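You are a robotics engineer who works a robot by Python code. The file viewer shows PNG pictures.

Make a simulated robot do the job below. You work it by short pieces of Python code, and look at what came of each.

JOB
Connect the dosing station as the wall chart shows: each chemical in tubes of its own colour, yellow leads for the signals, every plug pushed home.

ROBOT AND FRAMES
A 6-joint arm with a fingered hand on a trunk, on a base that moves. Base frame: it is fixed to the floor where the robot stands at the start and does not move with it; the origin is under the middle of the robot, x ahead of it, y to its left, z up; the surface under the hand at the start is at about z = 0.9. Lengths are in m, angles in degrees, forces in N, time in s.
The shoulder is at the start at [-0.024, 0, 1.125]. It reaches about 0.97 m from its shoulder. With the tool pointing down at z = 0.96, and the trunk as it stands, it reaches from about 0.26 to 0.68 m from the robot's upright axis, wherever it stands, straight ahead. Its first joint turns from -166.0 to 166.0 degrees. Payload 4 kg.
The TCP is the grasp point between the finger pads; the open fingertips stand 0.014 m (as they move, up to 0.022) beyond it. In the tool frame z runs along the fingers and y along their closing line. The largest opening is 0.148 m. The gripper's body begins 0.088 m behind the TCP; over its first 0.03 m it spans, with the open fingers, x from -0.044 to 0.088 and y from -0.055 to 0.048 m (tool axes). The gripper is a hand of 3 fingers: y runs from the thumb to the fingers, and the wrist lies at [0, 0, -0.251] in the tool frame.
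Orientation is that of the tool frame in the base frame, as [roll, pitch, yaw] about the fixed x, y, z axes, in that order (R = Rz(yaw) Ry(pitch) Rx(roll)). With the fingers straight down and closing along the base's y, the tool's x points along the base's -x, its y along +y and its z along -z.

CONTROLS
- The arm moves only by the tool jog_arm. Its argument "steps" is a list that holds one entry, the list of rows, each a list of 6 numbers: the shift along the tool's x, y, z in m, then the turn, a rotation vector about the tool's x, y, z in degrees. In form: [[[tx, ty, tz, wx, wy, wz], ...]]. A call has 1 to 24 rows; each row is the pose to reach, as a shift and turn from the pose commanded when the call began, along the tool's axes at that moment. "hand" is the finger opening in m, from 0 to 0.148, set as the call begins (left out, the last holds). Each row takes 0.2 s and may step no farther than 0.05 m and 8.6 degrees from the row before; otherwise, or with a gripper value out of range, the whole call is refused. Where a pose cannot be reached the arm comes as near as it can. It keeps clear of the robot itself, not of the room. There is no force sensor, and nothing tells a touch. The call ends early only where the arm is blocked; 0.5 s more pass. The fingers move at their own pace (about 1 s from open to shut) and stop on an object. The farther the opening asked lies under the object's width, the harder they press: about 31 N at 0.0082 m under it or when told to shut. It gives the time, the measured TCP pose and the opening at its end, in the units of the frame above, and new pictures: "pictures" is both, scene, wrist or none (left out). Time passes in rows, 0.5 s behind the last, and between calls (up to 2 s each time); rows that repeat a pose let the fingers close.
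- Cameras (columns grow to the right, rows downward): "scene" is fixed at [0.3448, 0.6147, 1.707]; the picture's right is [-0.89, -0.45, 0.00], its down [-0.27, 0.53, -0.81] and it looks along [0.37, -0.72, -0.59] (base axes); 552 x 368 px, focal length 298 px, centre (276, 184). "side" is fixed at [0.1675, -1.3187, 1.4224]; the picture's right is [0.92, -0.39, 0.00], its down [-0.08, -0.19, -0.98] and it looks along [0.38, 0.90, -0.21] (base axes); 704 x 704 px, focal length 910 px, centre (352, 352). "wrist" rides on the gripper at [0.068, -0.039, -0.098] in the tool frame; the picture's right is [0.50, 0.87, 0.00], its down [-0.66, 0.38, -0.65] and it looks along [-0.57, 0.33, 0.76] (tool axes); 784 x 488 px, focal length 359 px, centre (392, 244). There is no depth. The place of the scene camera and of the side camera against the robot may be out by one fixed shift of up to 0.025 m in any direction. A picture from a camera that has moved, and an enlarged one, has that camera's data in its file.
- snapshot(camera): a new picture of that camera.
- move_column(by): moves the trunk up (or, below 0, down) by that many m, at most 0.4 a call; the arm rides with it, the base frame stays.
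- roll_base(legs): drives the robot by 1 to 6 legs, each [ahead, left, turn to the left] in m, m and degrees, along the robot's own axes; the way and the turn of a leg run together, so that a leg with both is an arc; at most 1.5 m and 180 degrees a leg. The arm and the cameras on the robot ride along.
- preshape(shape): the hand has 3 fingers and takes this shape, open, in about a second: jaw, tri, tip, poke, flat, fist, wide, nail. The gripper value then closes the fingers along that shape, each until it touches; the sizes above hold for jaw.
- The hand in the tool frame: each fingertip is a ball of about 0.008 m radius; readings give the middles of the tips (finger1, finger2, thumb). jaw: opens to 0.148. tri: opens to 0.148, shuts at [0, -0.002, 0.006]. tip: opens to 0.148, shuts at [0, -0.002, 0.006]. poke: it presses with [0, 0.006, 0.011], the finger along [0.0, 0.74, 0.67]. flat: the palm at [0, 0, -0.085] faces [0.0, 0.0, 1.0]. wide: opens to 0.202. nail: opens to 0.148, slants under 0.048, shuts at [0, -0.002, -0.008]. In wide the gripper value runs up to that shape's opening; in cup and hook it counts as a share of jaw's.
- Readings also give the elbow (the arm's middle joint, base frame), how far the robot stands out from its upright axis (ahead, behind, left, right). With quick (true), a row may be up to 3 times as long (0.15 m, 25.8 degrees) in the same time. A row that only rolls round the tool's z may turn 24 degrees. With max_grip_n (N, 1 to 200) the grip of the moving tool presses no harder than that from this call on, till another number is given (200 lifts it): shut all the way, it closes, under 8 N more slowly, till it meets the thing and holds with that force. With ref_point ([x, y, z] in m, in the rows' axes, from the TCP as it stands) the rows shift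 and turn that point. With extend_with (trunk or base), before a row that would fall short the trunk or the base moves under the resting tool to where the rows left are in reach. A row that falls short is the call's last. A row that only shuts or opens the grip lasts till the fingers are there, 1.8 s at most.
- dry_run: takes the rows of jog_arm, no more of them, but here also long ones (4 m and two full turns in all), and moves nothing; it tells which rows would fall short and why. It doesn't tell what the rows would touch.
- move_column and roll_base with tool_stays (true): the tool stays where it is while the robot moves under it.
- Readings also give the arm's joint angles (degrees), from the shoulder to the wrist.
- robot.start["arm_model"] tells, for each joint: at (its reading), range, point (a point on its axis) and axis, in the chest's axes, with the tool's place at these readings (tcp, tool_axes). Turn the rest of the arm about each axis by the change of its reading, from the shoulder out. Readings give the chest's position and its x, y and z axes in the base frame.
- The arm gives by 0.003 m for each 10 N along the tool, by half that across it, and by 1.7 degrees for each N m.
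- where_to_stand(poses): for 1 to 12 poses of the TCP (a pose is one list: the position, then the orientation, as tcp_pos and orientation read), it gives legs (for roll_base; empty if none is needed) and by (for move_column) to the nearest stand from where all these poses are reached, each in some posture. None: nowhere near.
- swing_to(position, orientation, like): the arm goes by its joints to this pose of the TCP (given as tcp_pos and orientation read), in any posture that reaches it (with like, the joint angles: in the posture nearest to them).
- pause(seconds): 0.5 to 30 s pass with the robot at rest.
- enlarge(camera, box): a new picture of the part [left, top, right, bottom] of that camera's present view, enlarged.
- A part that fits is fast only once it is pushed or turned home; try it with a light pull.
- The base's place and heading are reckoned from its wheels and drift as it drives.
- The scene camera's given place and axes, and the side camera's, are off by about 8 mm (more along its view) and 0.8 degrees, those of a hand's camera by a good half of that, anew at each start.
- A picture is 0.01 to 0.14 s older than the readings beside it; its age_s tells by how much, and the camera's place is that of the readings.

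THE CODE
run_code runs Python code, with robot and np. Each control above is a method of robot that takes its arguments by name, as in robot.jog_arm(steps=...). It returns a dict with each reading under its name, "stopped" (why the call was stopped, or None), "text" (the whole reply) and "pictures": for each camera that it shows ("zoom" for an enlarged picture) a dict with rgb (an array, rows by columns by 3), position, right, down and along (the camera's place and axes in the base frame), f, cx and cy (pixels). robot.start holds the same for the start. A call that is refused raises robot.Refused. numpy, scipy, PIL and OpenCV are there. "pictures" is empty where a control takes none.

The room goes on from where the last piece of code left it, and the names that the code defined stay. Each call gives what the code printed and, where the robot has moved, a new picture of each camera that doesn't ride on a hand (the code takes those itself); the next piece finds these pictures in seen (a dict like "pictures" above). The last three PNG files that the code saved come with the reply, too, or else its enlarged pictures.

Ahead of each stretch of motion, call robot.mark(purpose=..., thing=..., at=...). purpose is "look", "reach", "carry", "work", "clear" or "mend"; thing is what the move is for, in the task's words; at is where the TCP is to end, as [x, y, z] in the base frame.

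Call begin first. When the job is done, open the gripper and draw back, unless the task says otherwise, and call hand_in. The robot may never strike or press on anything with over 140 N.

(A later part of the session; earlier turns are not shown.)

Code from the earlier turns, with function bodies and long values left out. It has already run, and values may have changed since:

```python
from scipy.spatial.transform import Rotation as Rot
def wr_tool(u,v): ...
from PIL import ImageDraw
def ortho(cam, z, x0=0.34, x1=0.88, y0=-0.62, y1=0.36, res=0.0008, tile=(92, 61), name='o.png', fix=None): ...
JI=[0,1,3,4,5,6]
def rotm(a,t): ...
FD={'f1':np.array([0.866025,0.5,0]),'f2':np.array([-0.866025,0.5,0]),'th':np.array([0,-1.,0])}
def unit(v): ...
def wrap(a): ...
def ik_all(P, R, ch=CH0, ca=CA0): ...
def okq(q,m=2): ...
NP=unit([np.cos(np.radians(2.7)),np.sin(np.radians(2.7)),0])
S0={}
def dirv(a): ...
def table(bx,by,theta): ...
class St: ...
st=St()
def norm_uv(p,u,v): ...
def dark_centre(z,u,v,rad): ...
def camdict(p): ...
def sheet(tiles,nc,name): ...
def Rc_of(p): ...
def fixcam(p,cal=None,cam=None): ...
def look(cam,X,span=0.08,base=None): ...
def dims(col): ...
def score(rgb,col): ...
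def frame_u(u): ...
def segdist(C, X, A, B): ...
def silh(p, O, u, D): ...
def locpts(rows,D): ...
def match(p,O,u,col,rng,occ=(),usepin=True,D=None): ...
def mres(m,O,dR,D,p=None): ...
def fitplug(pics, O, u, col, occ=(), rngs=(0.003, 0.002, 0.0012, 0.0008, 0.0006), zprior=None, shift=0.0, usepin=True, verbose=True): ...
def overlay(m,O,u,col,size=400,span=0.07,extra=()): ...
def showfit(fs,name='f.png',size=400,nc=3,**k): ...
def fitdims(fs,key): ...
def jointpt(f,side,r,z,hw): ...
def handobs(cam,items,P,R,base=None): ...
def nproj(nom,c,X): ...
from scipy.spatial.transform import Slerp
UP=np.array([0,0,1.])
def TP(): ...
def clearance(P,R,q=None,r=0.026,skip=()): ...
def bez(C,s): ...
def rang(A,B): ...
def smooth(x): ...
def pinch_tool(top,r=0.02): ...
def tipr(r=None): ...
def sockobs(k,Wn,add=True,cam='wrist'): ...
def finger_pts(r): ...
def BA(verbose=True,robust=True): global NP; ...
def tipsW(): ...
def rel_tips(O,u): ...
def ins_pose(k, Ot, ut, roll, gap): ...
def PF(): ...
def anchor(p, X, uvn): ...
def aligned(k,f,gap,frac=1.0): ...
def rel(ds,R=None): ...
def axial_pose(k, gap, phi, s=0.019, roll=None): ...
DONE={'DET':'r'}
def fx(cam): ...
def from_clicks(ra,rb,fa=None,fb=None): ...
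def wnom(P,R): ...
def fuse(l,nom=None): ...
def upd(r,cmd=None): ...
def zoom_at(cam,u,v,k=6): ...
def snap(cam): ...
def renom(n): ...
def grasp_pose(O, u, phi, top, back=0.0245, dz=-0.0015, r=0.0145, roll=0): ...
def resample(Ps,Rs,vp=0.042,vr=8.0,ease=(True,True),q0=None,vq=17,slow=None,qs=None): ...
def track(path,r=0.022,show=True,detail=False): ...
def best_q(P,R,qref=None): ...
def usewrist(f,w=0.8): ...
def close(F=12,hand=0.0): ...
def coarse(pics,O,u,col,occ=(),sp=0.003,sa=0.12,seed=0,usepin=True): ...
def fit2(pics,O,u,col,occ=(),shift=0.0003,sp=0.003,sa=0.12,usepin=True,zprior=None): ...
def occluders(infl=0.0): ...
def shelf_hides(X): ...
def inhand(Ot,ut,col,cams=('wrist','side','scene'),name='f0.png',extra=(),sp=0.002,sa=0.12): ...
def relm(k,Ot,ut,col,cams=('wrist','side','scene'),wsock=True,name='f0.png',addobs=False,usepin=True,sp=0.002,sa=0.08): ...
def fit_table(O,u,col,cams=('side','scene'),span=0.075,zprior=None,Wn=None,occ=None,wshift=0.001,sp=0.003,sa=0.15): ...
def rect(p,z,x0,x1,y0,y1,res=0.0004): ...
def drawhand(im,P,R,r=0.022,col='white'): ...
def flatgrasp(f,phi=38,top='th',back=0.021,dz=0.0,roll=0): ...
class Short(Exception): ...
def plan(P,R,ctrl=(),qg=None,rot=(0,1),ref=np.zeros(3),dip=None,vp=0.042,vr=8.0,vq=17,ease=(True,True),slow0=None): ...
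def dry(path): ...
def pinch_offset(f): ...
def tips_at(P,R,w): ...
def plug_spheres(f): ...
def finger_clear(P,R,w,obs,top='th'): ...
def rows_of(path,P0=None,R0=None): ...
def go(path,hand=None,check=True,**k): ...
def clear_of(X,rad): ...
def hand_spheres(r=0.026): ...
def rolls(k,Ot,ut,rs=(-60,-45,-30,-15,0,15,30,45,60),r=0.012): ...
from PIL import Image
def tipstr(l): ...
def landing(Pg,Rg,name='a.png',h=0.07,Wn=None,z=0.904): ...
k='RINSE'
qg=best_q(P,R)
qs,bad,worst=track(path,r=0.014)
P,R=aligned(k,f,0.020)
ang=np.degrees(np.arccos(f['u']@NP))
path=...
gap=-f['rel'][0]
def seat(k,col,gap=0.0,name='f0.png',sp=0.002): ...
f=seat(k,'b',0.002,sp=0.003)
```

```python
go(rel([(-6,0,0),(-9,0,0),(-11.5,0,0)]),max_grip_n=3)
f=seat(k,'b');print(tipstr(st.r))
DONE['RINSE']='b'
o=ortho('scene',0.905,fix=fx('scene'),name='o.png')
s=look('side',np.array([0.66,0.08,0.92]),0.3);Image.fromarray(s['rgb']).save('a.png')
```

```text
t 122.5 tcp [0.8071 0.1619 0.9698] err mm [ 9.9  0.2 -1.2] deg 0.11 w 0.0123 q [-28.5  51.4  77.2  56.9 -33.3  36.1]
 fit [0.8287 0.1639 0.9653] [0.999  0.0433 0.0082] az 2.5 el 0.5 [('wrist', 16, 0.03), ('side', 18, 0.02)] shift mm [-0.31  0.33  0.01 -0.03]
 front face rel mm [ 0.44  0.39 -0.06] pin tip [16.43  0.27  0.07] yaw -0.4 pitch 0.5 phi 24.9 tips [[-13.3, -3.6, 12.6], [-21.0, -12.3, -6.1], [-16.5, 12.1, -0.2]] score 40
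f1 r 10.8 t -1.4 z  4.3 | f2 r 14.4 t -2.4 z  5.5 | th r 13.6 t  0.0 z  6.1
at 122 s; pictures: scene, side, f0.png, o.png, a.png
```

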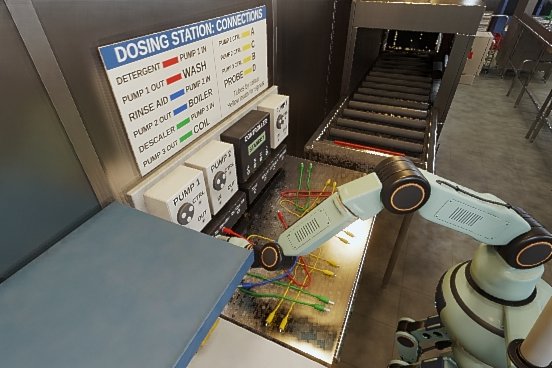

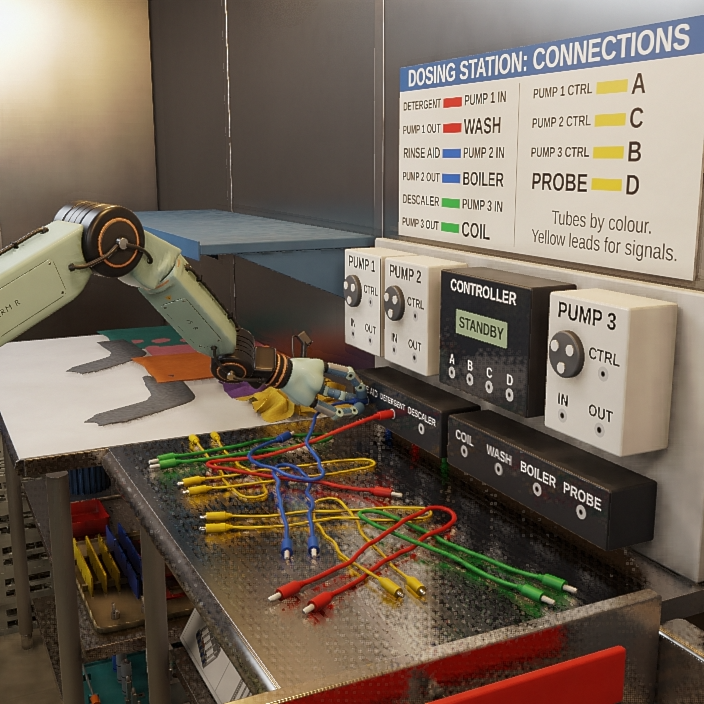

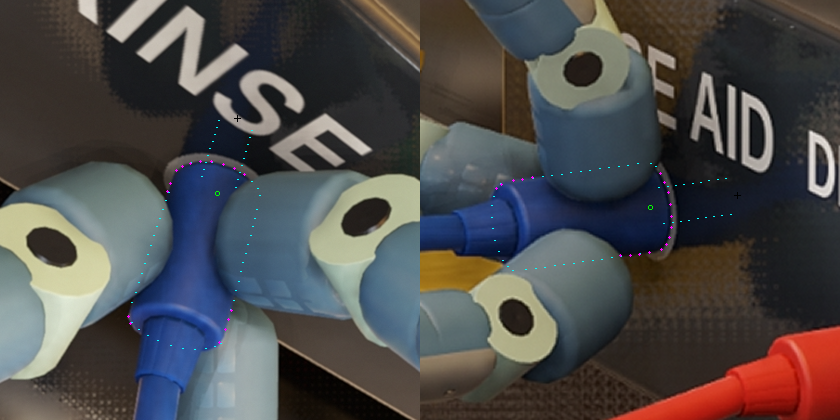

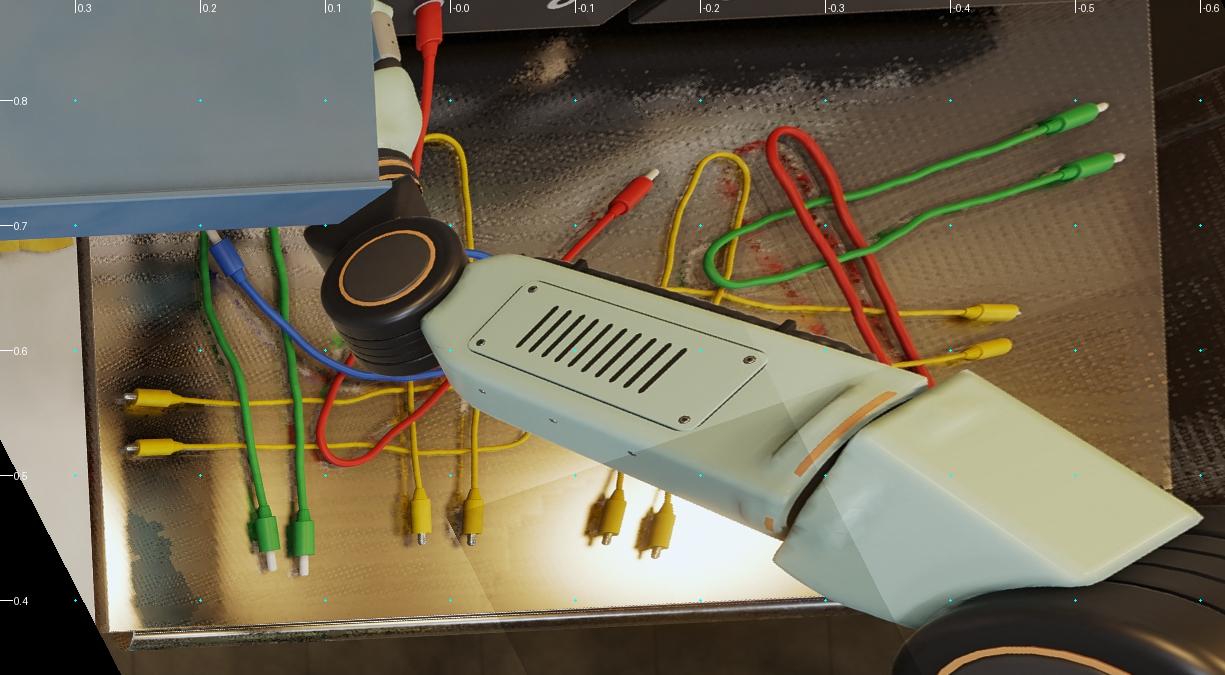

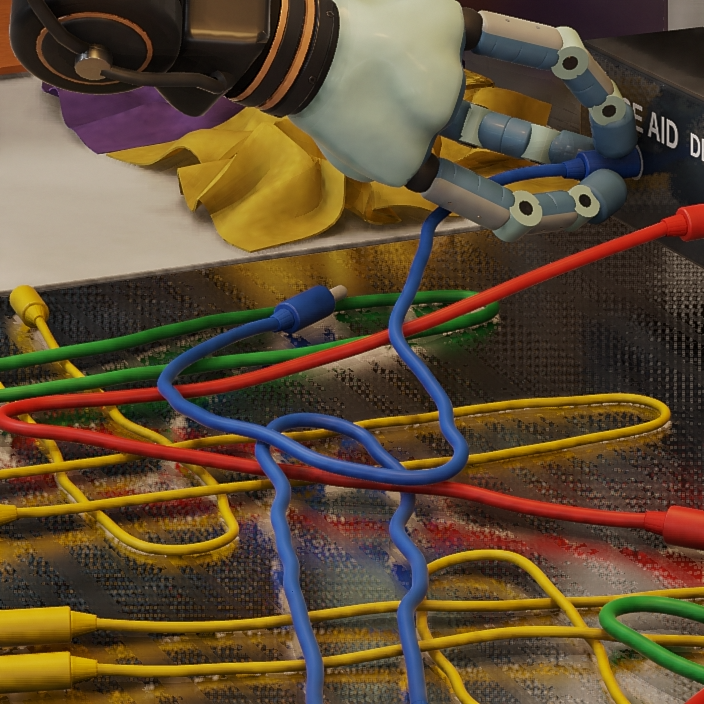

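```python
fb=fit_table(np.array([0.684,0.186,0.909]),dirv(33),'b',cams=('side','scene'))
showfit([fb],'f.png',480,2)
p=look('scene',np.array([0.655,0.17,0.904]),0.16)
def landing2(Pg,Rg,p,name='a.png',h=0.07,z=0.904,ws=(0.026,0.015),top='f1'):
    a=rect(p,z,Pg[0]-h,Pg[0]+h,Pg[1]-h,Pg[1]+h,0.0002);d=ImageDraw.Draw(a)
    for w in ws:
        for k_ in FD:
            pts=[Pg+Rg@(FD[k_]*r_+[0,0,z_]) for r_,z_ in finger_pts(w/2+0.0083)]
            x,y=a.T(pts[3]);d.ellipse([x-40,y-40,x+40,y+40],outline='white')
            if k_!=top and w==ws[0]: d.line([a.T(q) for q in pts[1:]],fill='magenta')
    a.save(name);return a
Pg,Rg=flatgrasp(fb,40,'f1',back=0.021)
landing2(Pg,Rg,p)
print(Pg,best_q(Pg,Rg)[JI])
```

```text
fit [0.6842 0.1882 0.909 ] [0.8328 0.5512 0.0508] az 33.5 el 2.9 [('side', 36, 0.04), ('scene', 55, 0.09)] shift mm [-0.01  0.01 -0.03 -0.01]
  score 75
[0.6677 0.1772 0.9164] [-23.3102  39.2649 103.422  -17.8229 -19.8123  67.8451]
at 122 s; pictures: f.png, a.png
```

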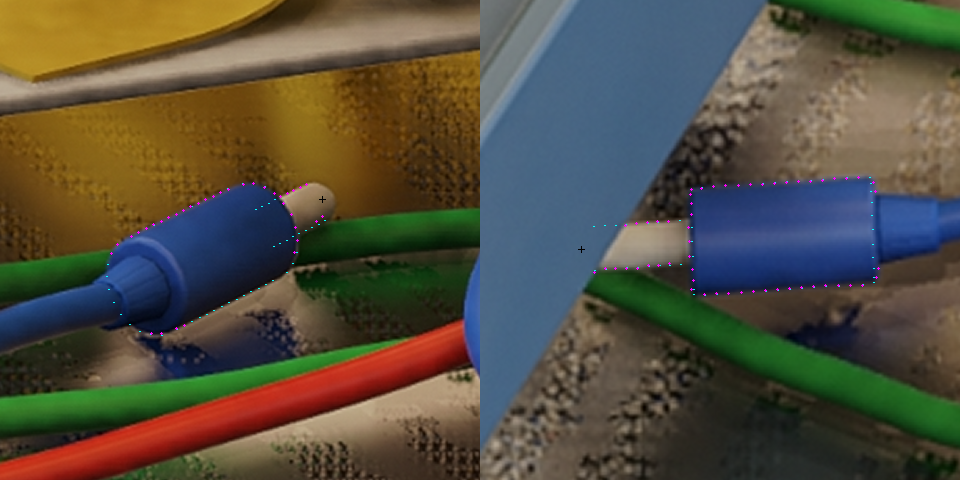

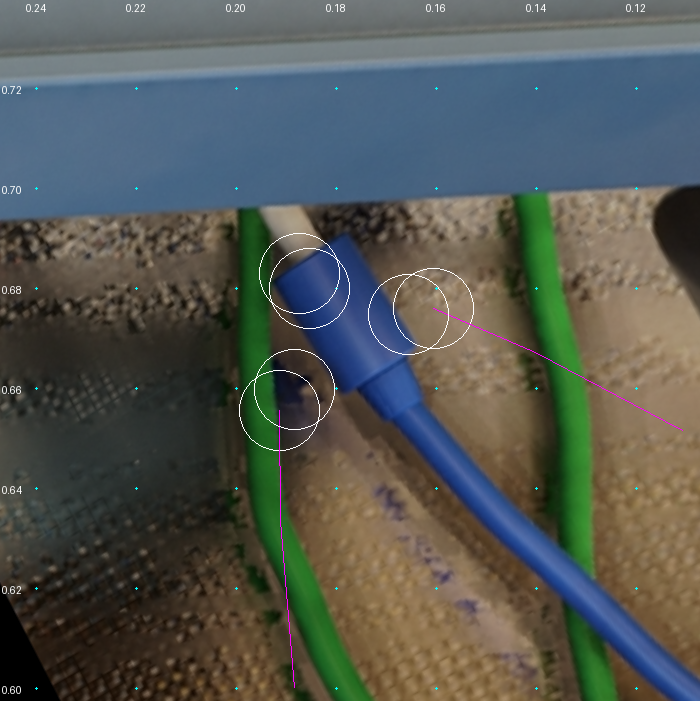

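```python
def topdir():
    z=st.R[:,2];return -unit(z-NP*(z@NP))
def latv(u): return unit(np.cross(UP,u))
uh=unit([fb['u'][0],fb['u'][1],0])
Pg,Rg=flatgrasp(fb,43,'f1',back=0.021)
Pp=Pg+0.028*UP-0.012*uh-0.005*latv(uh)
st.target='RINSE'
path=plan(Pp,Rg,ctrl=[st.P+0.06*topdir()-0.015*NP,Pp+0.05*UP],qg=best_q(Pp,Rg),rot=(0.12,0.95),slow0=1.5);qs,bad,worst=track(path)
robot.mark(purpose='clear',thing='blue tube plug in RINSE AID, then on to its other plug',at=list(map(float,Pp)))
Ot=Rg.T@(fb['O']-Pg);ut=Rg.T@uh
st.target='P2I';rolls('P2I',Ot,ut,rs=(-120,-90,-60,-45,-30,0,30,45,60,90,120))
```

```text
rows 11 q end [-23.  35. 104. -26. -13.  76.] min|J6| 13 bad [] clear {'panel': (0.0004, 'f1tip', 0), 'table': (0.0227, 'thtip', 10)}
now [-28.5  51.4  77.2  56.9 -33.3  36.1]
-120 [ -2  58  78 142  81  15] {'panel': (-0.0027, 'f1tip')}
-90 [  0  48  81 125  62   4] {'panel': (-0.0027, 'f1tip'), 'headP2I': (0.0171, 'thdip')}
-60 [ -2  39  81 107  38   0] {'panel': (-0.0027, 'f1tip'), 'headP2I': (0.0179, 'thdip')}
-45 [-5 36 80 92 27  5] {'panel': (-0.0027, 'f1tip'), 'headP2I': (0.0122, 'f1dip')}
-30 [-9 35 78 63 16 24] {'panel': (-0.0027, 'f1tip'), 'headP2I': (-0.0057, 'f1pip')}
0 [-17  36  72 146 -22 -79] {'panel': (-0.0027, 'f1tip'), 'headP2I': (-0.0136, 'f1pip')}
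30 [-25  42  65 115 -43 -71] {'panel': (-0.0027, 'f1tip'), 'headP2I': (-0.0018, 'f1pip')}
45 [-28  47  61 105 -53 -73] {'panel': (-0.0027, 'f1tip'), 'headP2I': (0.0141, 'f1dip')}
60 [-30  52  57  96 -62 -77] {'panel': (-0.0027, 'f1tip'), 'headP2I': (0.0175, 'f2dip')}
90 [-32  62  53  77 -76 -88] {'panel': (-0.0027, 'f1tip'), 'headP2I': (0.0174, 'f2dip')}
120 [ -29   70   52   56  -86 -100] {'panel': (-0.0027, 'f1tip')}
at 122 s; pictures: none, as the robot has not moved
```

```python
st.target='RINSE'
go(path,hand=0.026)
st.target=None
fb=fit_table(fb['O'],fb['u'],'b',cams=('side','scene','wrist'),sp=0.002,sa=0.08)
showfit([fb],'f.png',420,3)
```

```text
t 125.2 tcp [0.6605 0.1674 0.9445] err mm [-0.4  0.7  0.2] deg 0.09 w 0.0264 q [-23.   34.5 104.3 -25.3 -13.3  75.3]
 fit [0.6843 0.1884 0.9096] [0.8235 0.5629 0.0712] az 34.4 el 4.1 [('side', 20, 0.09), ('scene', 50, 0.11), ('wrist', 45, 0.12)] shift mm [ 0.02  0.03 -0.1  -0.11 -0.55 -0.1 ]
  score 94
at 125 s; pictures: scene, side, f.png
```

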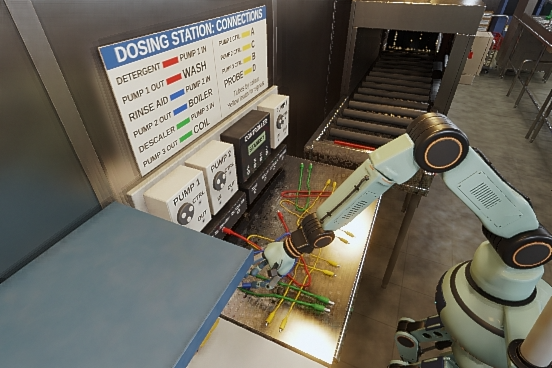

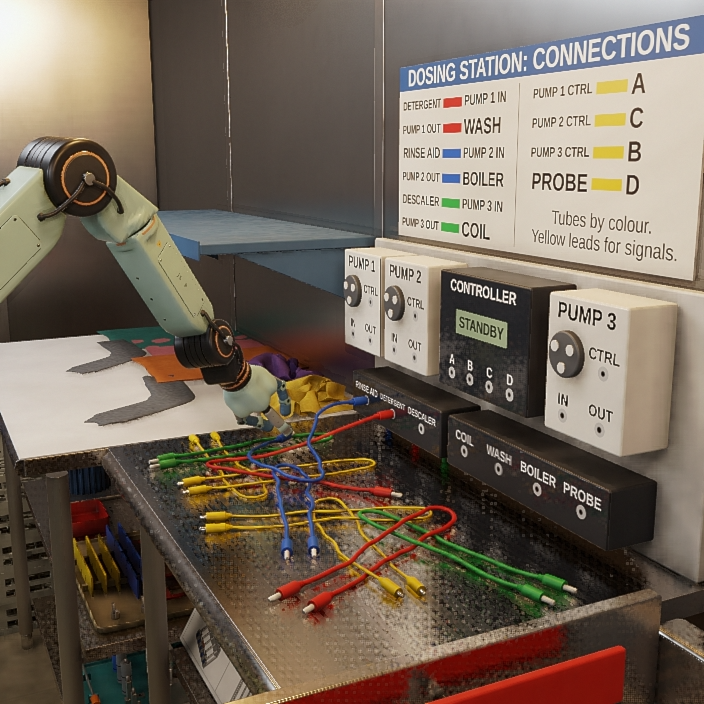

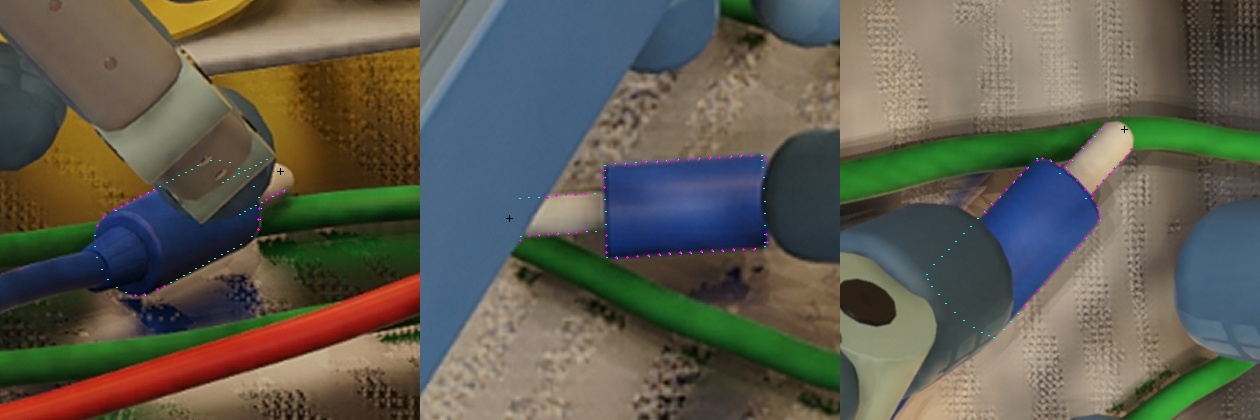

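```python
usewrist(fb)
uh=unit([fb['u'][0],fb['u'][1],0]);lt=latv(uh)
Pg,Rg=flatgrasp(fb,43,'f1',back=0.021)
robot.mark(purpose='reach',thing='blue tube plug for PUMP 2 IN',at=list(map(float,Pg)))
W=[(-0.012,-0.005,0.018),(-0.012,-0.005,0.008),(-0.011,-0.004,0.003),(-0.006,0.000,0.0025),(-0.001,0.001,0.0025),(0,0.0005,0.0025)]
go([(Pg+a*uh+b*lt+c*UP,Rg) for a,b,c in W])
print(tipstr(st.r),np.round(tipsW(),4))
fb2=fit_table(fb['O'],fb['u'],'b',cams=('side','scene','wrist'),sp=0.002,sa=0.08)
showfit([fb2],'f.png',420,3);print(rel_tips(fb2['O'],fb2['u']))
```

```text
t 126.9 tcp [0.6674 0.1761 0.9201] err mm [-0.6 -1.8  1.3] deg 0.26 w 0.0251 q [-23.2  38.5 101.6 -24.6 -14.5  74.1]
f1 r 20.8 t  0.1 z  6.2 | f2 r 20.0 t  0.1 z  5.0 | th r 20.2 t  0.3 z  5.3 [[0.6829 0.1865 0.9311]
 [0.6744 0.16   0.9093]
 [0.6552 0.1891 0.9093]]
 fit [0.6862 0.1966 0.9089] [0.766  0.6404 0.0567] az 39.9 el 3.2 [('side', 14, 0.04), ('scene', 47, 0.16), ('wrist', 52, 0.13)] shift mm [ 0.03  0.04 -0.03  0.01 -0.01  0.05]
  score 83
[[-7.8, -5.7, 22.7], [-32.5, -20.6, 2.3], [-28.6, 14.1, 2.0]]
at 127 s; pictures: scene, side, f.png
```

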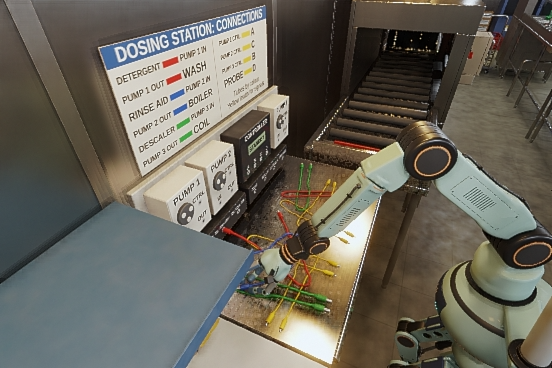

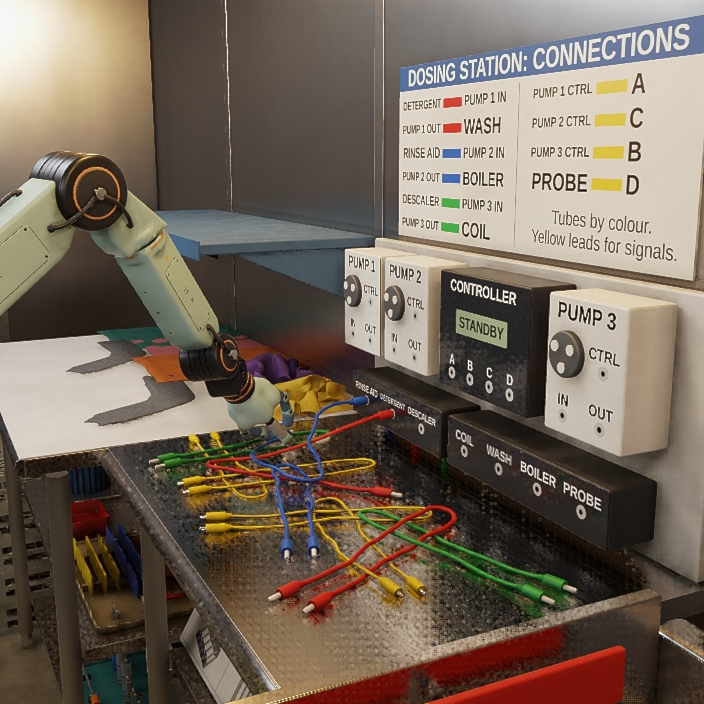

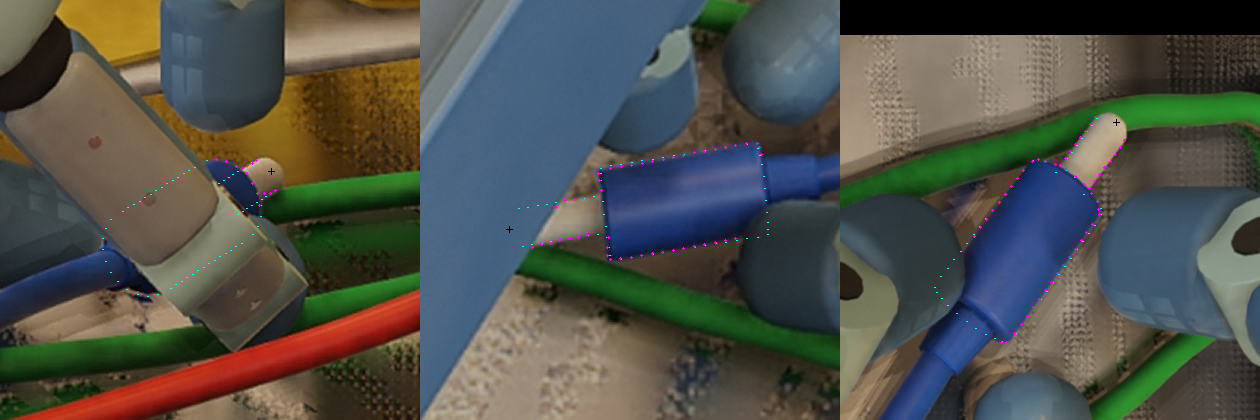

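```python
u2=dirv(48);O2=fb2['O']+0.012*unit([fb2['u'][0],fb2['u'][1],0])-0.012*u2
Pg,Rg=flatgrasp(dict(O=O2,u=u2,col='b'),43,'f1',back=0.0195)
Pt=Pg-0.001*latv(u2);Pt[2]=st.P[2]-0.0015
path=plan(Pt,Rg,vp=0.005,vr=5,ease=(False,False))
go(path,hand=0.022)
print(tipstr(st.r),np.round(tipsW(),4))
fb2=fit_table(O2,u2,'b',cams=('side','scene','wrist'),sp=0.002,sa=0.1)
showfit([fb2],'f.png',420,3);print(rel_tips(fb2['O'],fb2['u']))
```

```text
t 128.1 tcp [0.6768 0.1818 0.9194] err mm [0.6 0.3 0.7] deg 0.32 w 0.0222 q [-18.9  41.   95.6 -72.2 -20.1 108.2]
f1 r 18.2 t -0.7 z  6.1 | f2 r 17.3 t -0.5 z  4.8 | th r 18.3 t -0.3 z  5.1 [[0.6875 0.1948 0.9285]
 [0.6868 0.1701 0.9102]
 [0.6633 0.1902 0.9089]]
 fit [0.6917 0.2013 0.9085] [0.7292 0.6834 0.0341] az 43.1 el 2.0 [('side', 15, 0.02), ('scene', 23, 0.12), ('wrist', 32, 0.15)] shift mm [ 0.03  0.04 -0.12 -0.1  -0.49 -0.22]
  score 38
[[-6.8, -1.8, 20.2], [-24.9, -19.4, 2.5], [-28.2, 11.4, 1.3]]
at 128 s; pictures: scene, side, f.png
```

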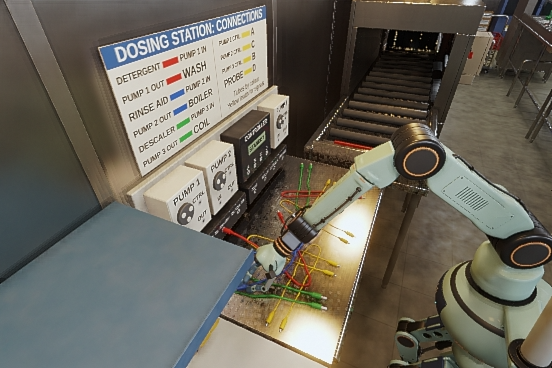

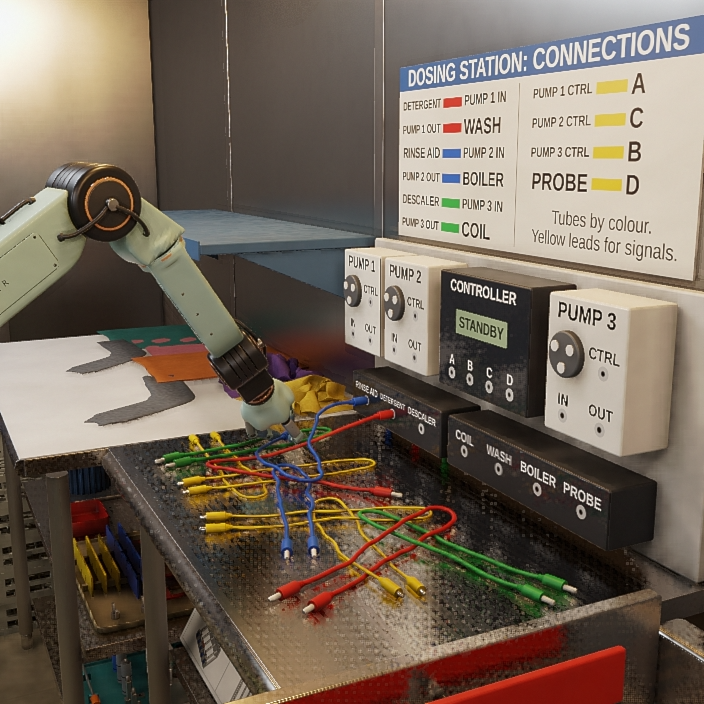

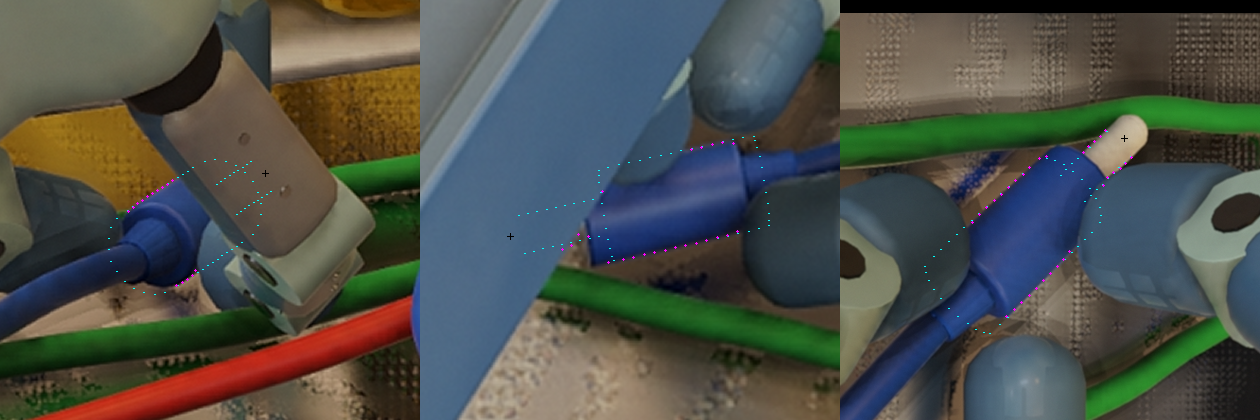

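```python
fb2=fit_table(fb2['O']+0.003*fb2['u'],fb2['u'],'b',cams=('side','scene','wrist'),sp=0.001,sa=0.06)
showfit([fb2],'f.png',420,3);print(rel_tips(fb2['O'],fb2['u']))
Pg,Rg=flatgrasp(fb2,43,'f1',back=0.021)
landing2(Pg,Rg,snap('wrist'),h=0.05)
```

```text
fit [0.6944 0.2036 0.9087] [0.7345 0.6777 0.0339] az 42.7 el 1.9 [('side', 14, 0.02), ('scene', 26, 0.05), ('wrist', 43, 0.1)] shift mm [ 0.01  0.06 -0.21 -0.13 -0.57 -0.13]
  score 72
[[-10.4, -1.7, 20.2], [-28.3, -19.4, 2.4], [-31.9, 11.3, 1.3]]
at 128 s; pictures: f.png, a.png
```

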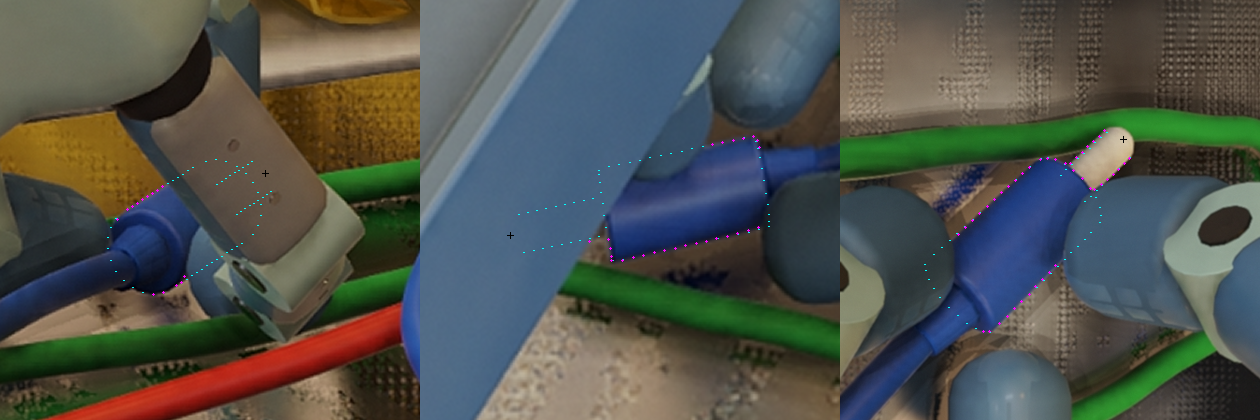

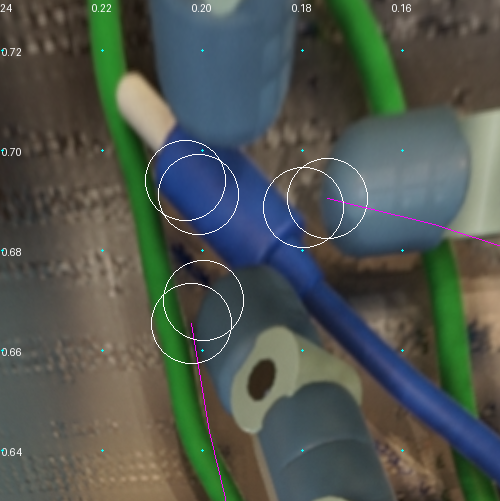

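```python
usewrist(fb2)
u2=dirv(45);lt=latv(u2)
Pg,Rg=flatgrasp(dict(O=fb2['O'],u=unit([fb2['u'][0],fb2['u'][1],0]),col='b'),43,'f1',back=0.0205)
Rg=rotm(UP,np.radians(2.5))@Rg
Pt=Pg-0.002*lt+0.0015*UP
robot.mark(purpose='mend',thing='blue tube plug for PUMP 2 IN',at=list(map(float,Pt)))
P0=st.P.copy();R0=st.R.copy();sl=Slerp([0,1],Rot.from_matrix([R0,Rg]))
path=[(P0+0.008*UP+0.002*lt,sl(0.3).as_matrix()),(0.5*(P0+Pt)+0.013*UP+0.001*lt,sl(0.7).as_matrix()),(Pt+0.011*UP,Rg),(Pt+0.005*UP,Rg),(Pt,Rg)]
go(path)
print(tipstr(st.r),np.round(tipsW(),4))
fb2=fit_table(fb2['O'],fb2['u'],'b',cams=('side','scene','wrist'),sp=0.002,sa=0.1)
showfit([fb2],'f.png',420,3);print(rel_tips(fb2['O'],fb2['u']))
```

```text
t 129.6 tcp [0.6825 0.1905 0.9187] err mm [0.5 1.1 0.9] deg 0.3 w 0.0219 q [-20.4  41.5  94.5 -68.4 -17.3 108.2]
f1 r 18.2 t -0.7 z  6.1 | f2 r 18.3 t -0.9 z  5.8 | th r 16.9 t  0.3 z  4.6 [[0.6939 0.2029 0.9278]
 [0.6929 0.178  0.9086]
 [0.6704 0.1994 0.9097]]
 fit [0.6974 0.2056 0.9077] [ 0.734   0.6791 -0.0044] az 42.8 el -0.3 [('side', 12, 0.05), ('scene', 22, 0.09), ('wrist', 35, 0.06)] shift mm [ 0.01  0.05 -0.1  -0.13 -0.3  -0.29]
  score 60
[[-4.4, 0.4, 20.1], [-22.1, -17.2, 0.7], [-24.1, 13.8, 1.8]]
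at 130 s; pictures: scene, side, f.png
```

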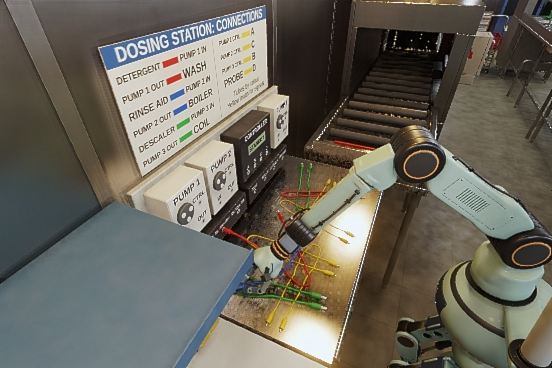

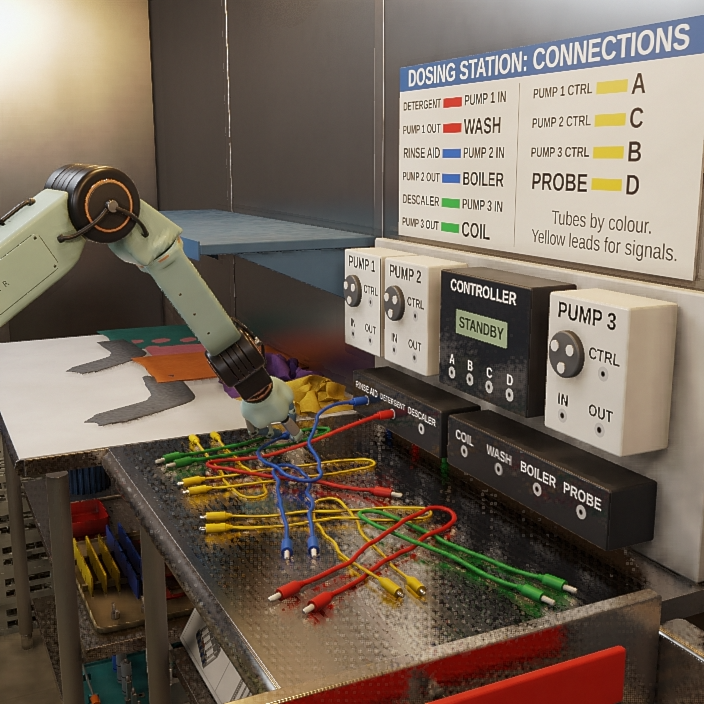

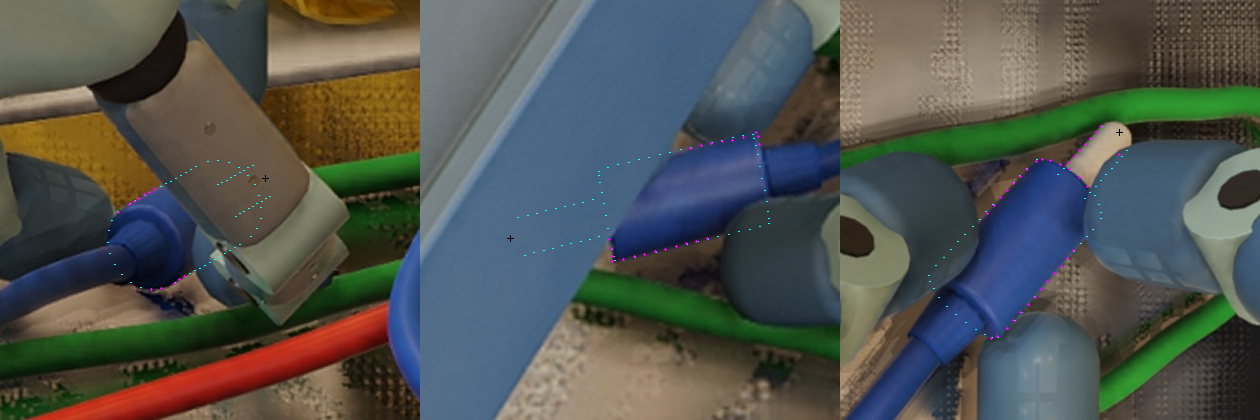

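```python
uh=unit([fb2['u'][0],fb2['u'][1],0]);lt=latv(uh);P0=st.P.copy();R0=st.R.copy()
go([(P0+0.001*uh+0.002*lt-0.0007*UP,R0),(P0+0.003*uh+0.002*lt-0.0015*UP,R0)])
P0=st.P.copy();R0=st.R.copy()
go([(P0-d*UP,R0) for d in (0.001,0.002,0.003,0.003)],hand=0.0135,max_grip_n=6)
print(tipstr(st.r),np.round(tipsW(),4))
f=inhand(st.R.T@(fb2['O']-st.P),st.R.T@fb2['u'],'b',name='f0.png');print(pinch_offset(f))
robot.mark(purpose='carry',thing='blue tube plug to PUMP 2 IN',at=list(map(float,S0['P2I']-0.02*NP)))
if pinch_offset(f)[0]<2.5 and pinch_offset(f)[1]>-24.5:
    go([(st.P+np.array([0,0,d]),st.R) for d in (0.005,0.012,0.022,0.032)])
    print(tipstr(st.r))
    f=inhand(f['Ot'],f['ut'],'b',name='f1.png');print(pinch_offset(f))
```

```text
t 130.5 tcp [0.6821 0.1919 0.9189] err mm [-1.2 -2.1  1.7] deg 0.27 w 0.0216 q [-20.7  41.7  94.2 -68.2 -16.8 108. ]
 t 131.4 tcp [0.6821 0.1942 0.9163] err mm [-0.   2.3  0.3] deg 0.42 w 0.0177 q [-20.7  42.1  94.1 -67.4 -17.4 107.3]
f1 r 10.4 t -0.4 z  2.7 | f2 r 13.5 t -4.0 z  3.8 | th r 12.6 t  0.0 z  4.6 [[0.6882 0.2009 0.922 ]
 [0.6921 0.1849 0.9112]
 [0.6737 0.2012 0.9086]]
 fit [0.6973 0.2102 0.9084] [0.65   0.7599 0.0014] az 49.5 el 0.1 [('wrist', 26, 0.09), ('side', 5, 0.02), ('scene', 14, 0.06)] shift mm [-0.07 -0.05  0.1  -0.14  0.02 -0.41]
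 in hand [0.0083 0.0042 0.0215] [0.6269 0.2763 0.7285] phi 43.2 tips [[-13.0, 0.8, 13.6], [-22.5, -12.6, 2.8], [-22.2, 12.1, 0.2]] score 50
(np.float64(1.4574702116789622), np.float64(-22.35507576117549))
 t 132.7 tcp [0.6845 0.1944 0.9438] err mm [ 2.4  0.2 -4.5] deg 0.34 w 0.015 q [-20.8  39.1  94.1 -77.4 -16.2 117.7]
f1 r 11.9 t  1.0 z  4.4 | f2 r 14.1 t -2.0 z  4.5 | th r 14.6 t -0.1 z  6.2
 fit [0.7004 0.2107 0.9336] [0.693  0.7209 0.0078] az 46.1 el 0.4 [('wrist', 28, 0.05), ('side', 11, 0.01)] shift mm [-0.04 -0.01  0.21 -0.1 ]
 in hand [0.0072 0.004  0.0236] [0.6076 0.3315 0.7218] phi 43.8 tips [[-11.4, -1.0, 15.9], [-23.4, -13.0, 3.4], [-23.2, 12.8, 0.8]] score 43
(np.float64(2.094778682843448), np.float64(-23.302643888137215))
at 133 s; pictures: scene, side, f0.png, f1.png
```

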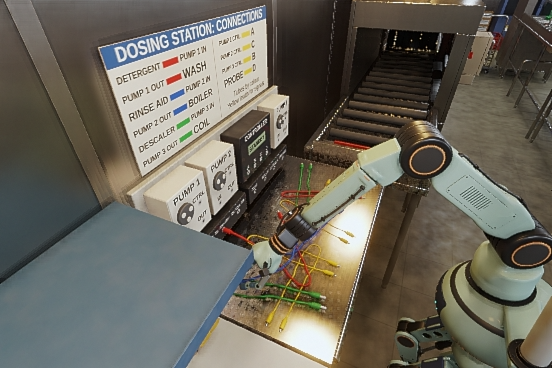

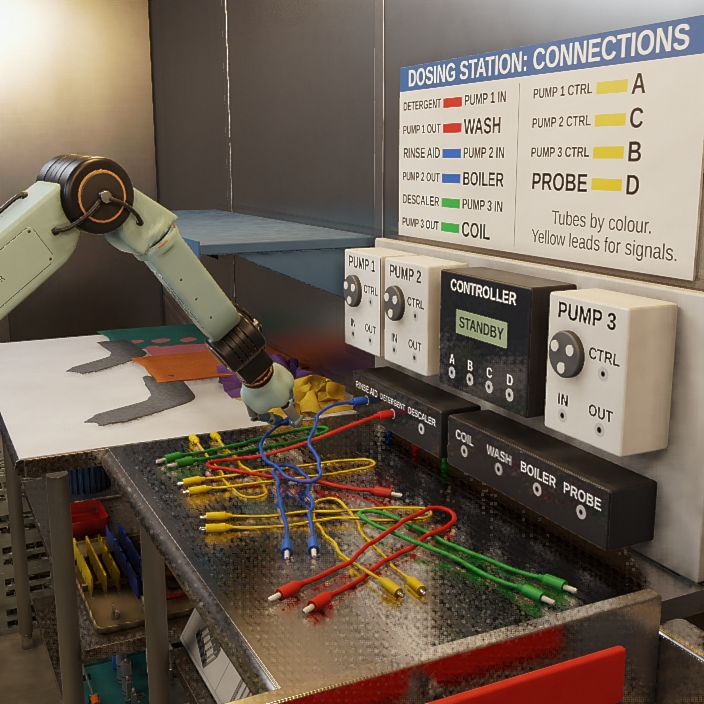

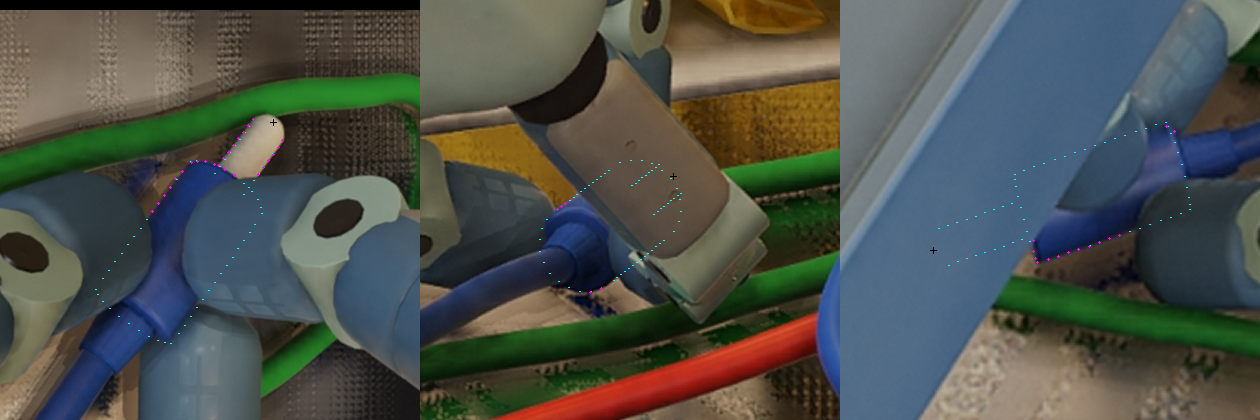

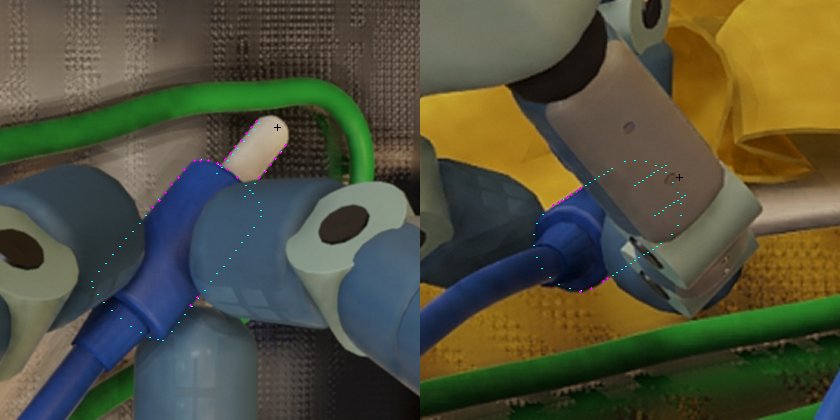

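```python
f=inhand(f['Ot'],f['ut'],'b',name='f1.png');print(pinch_offset(f))
r=robot.snapshot(camera='wrist');print({k:v for k,v in r.items() if k not in('pictures','text')})
k='P2I';st.target=k
for ro in (-45,-55):
    P,R=ins_pose(k,f['Ot'],f['ut'],ro,0.028);qg=best_q(P,R)
    path=plan(P,R,ctrl=[st.P+0.06*UP,P-0.04*NP],qg=qg);qs,bad,worst=track(path,r=0.014)
```

```text
fit [0.7005 0.2108 0.9335] [0.6928 0.721  0.0091] az 46.1 el 0.5 [('wrist', 28, 0.07), ('side', 11, 0.02)] shift mm [-0.04 -0.01  0.22 -0.08]
 in hand [0.0072 0.004  0.0237] [0.6085 0.3317 0.7209] phi 43.9 tips [[-11.4, -1.0, 15.9], [-23.4, -13.0, 3.4], [-23.2, 12.8, 0.9]] score 43
(np.float64(2.1464436770550406), np.float64(-23.331874976791994))
{'stopped': None, 'taken': ''}
 rows 17 q end [-5. 32. 88. 97. 28. -0.] min|J6| 2 bad [] clear {'table': (0.0299, 'thtip', 0), 'headP2I': (0.0205, 'f1dip', 15), 'panel': (0.0273, 'f1tip', 16)}
 rows 17 q end [ -3.  34.  89. 106.  36.  -3.] min|J6| 1 bad [] clear {'headP2I': (0.0228, 'f1pip', 12), 'panel': (0.0273, 'f1tip', 16)}
at 133 s; pictures: f1.png
```

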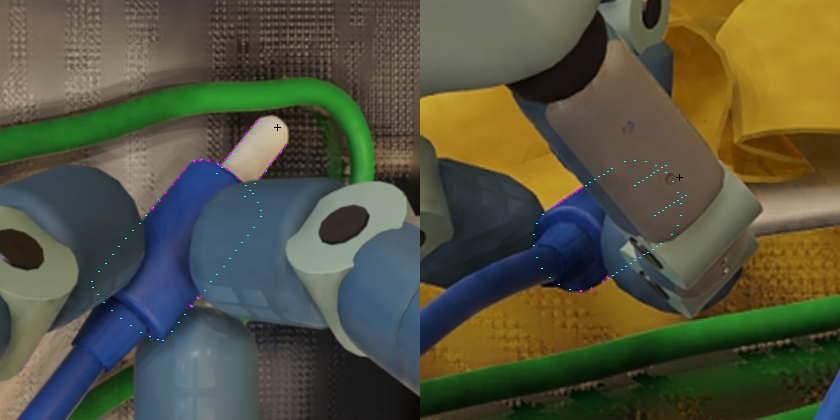

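```python
P,R=ins_pose(k,f['Ot'],f['ut'],-50,0.028);qg=best_q(P,R)
path=plan(P,R,ctrl=[st.P+0.06*UP,P-0.04*NP],qg=qg);qs,bad,worst=track(path,r=0.014)
go(path);print(tipstr(st.r))
f=relm(k,f['Ot'],f['ut'],'b',sp=0.003,sa=0.2);print(pinch_offset(f))
```

```text
rows 17 q end [ -4.  33.  89. 102.  32.  -2.] min|J6| 0 bad [] clear {'headP2I': (0.0217, 'f1pip', 12), 'panel': (0.0273, 'f1tip', 16)}
 t 136.5 tcp [0.7829 0.0474 1.0869] err mm [-0.3 -0.7 -0.2] deg 0.24 w 0.0145 q [ -3.6  32.9  88.3 101.4  31.9  -1.6]
f1 r 14.4 t -0.7 z  6.5 | f2 r 13.2 t  0.3 z  6.0 | th r 14.6 t -0.1 z  6.2
 sock P2I off mm [ 1.17 -0.32]
 fit [0.7995 0.0543 1.0754] [ 0.9905  0.1367 -0.0125] az 7.9 el -0.7 [('wrist', 7, 0.3), ('side', 11, 0.08), ('scene', 0, None)] shift mm [ 0.  0. -0. -0.  0.  0.]
 front face rel mm [-34.15  -2.58  -4.95] pin tip [-18.22  -1.19  -5.15] yaw 5.0 pitch -0.7 phi 39.7 tips [[-3.4, -10.1, 15.5], [-18.0, -4.5, -3.3], [-16.8, 10.8, 14.9]] score 15
(np.float64(3.183089076218462), np.float64(-17.40855897290604))
at 137 s; pictures: scene, side, f0.png
```

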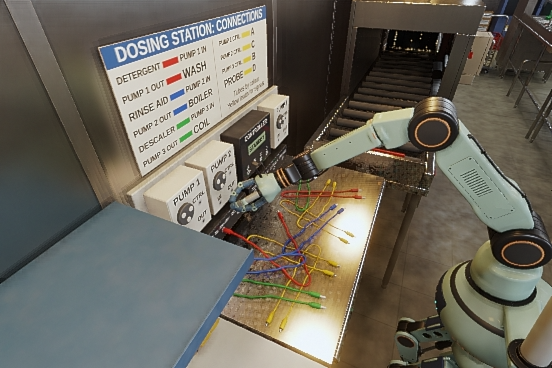

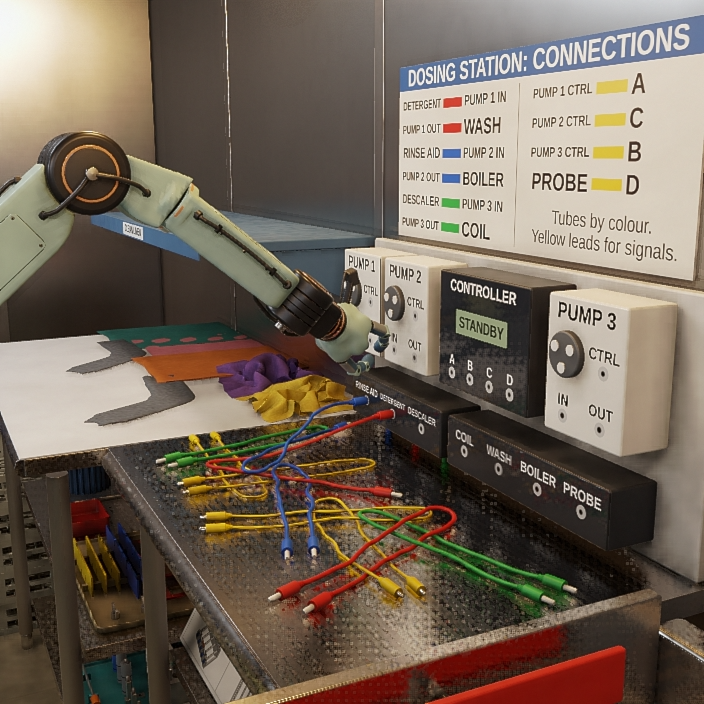

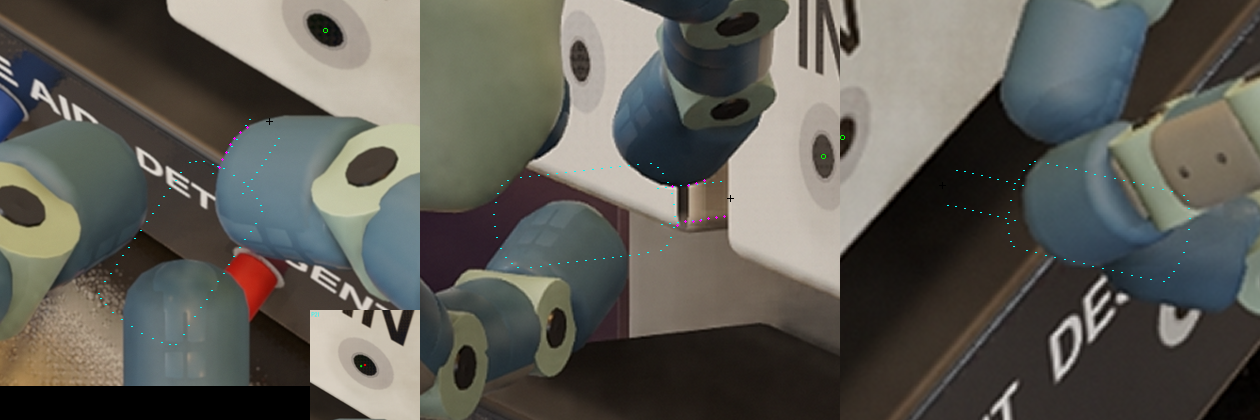

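```python
Wn=snap('wrist')
a=rect(Wn,0.908,0.62,0.84,0.04,0.28,0.0004)
s=look('side',np.array([0.72,0.13,0.92]),0.22)
sheet([a,Image.fromarray(s['rgb']).resize((600,600)).crop((0,0,600,550))],2,'a.png')
o=ortho('scene',0.905,fix=fx('scene'),name='o.png')
Image.fromarray(Wn['rgb']).save('w.png')
```

```text
at 137 s; pictures: a.png, o.png, w.png
```

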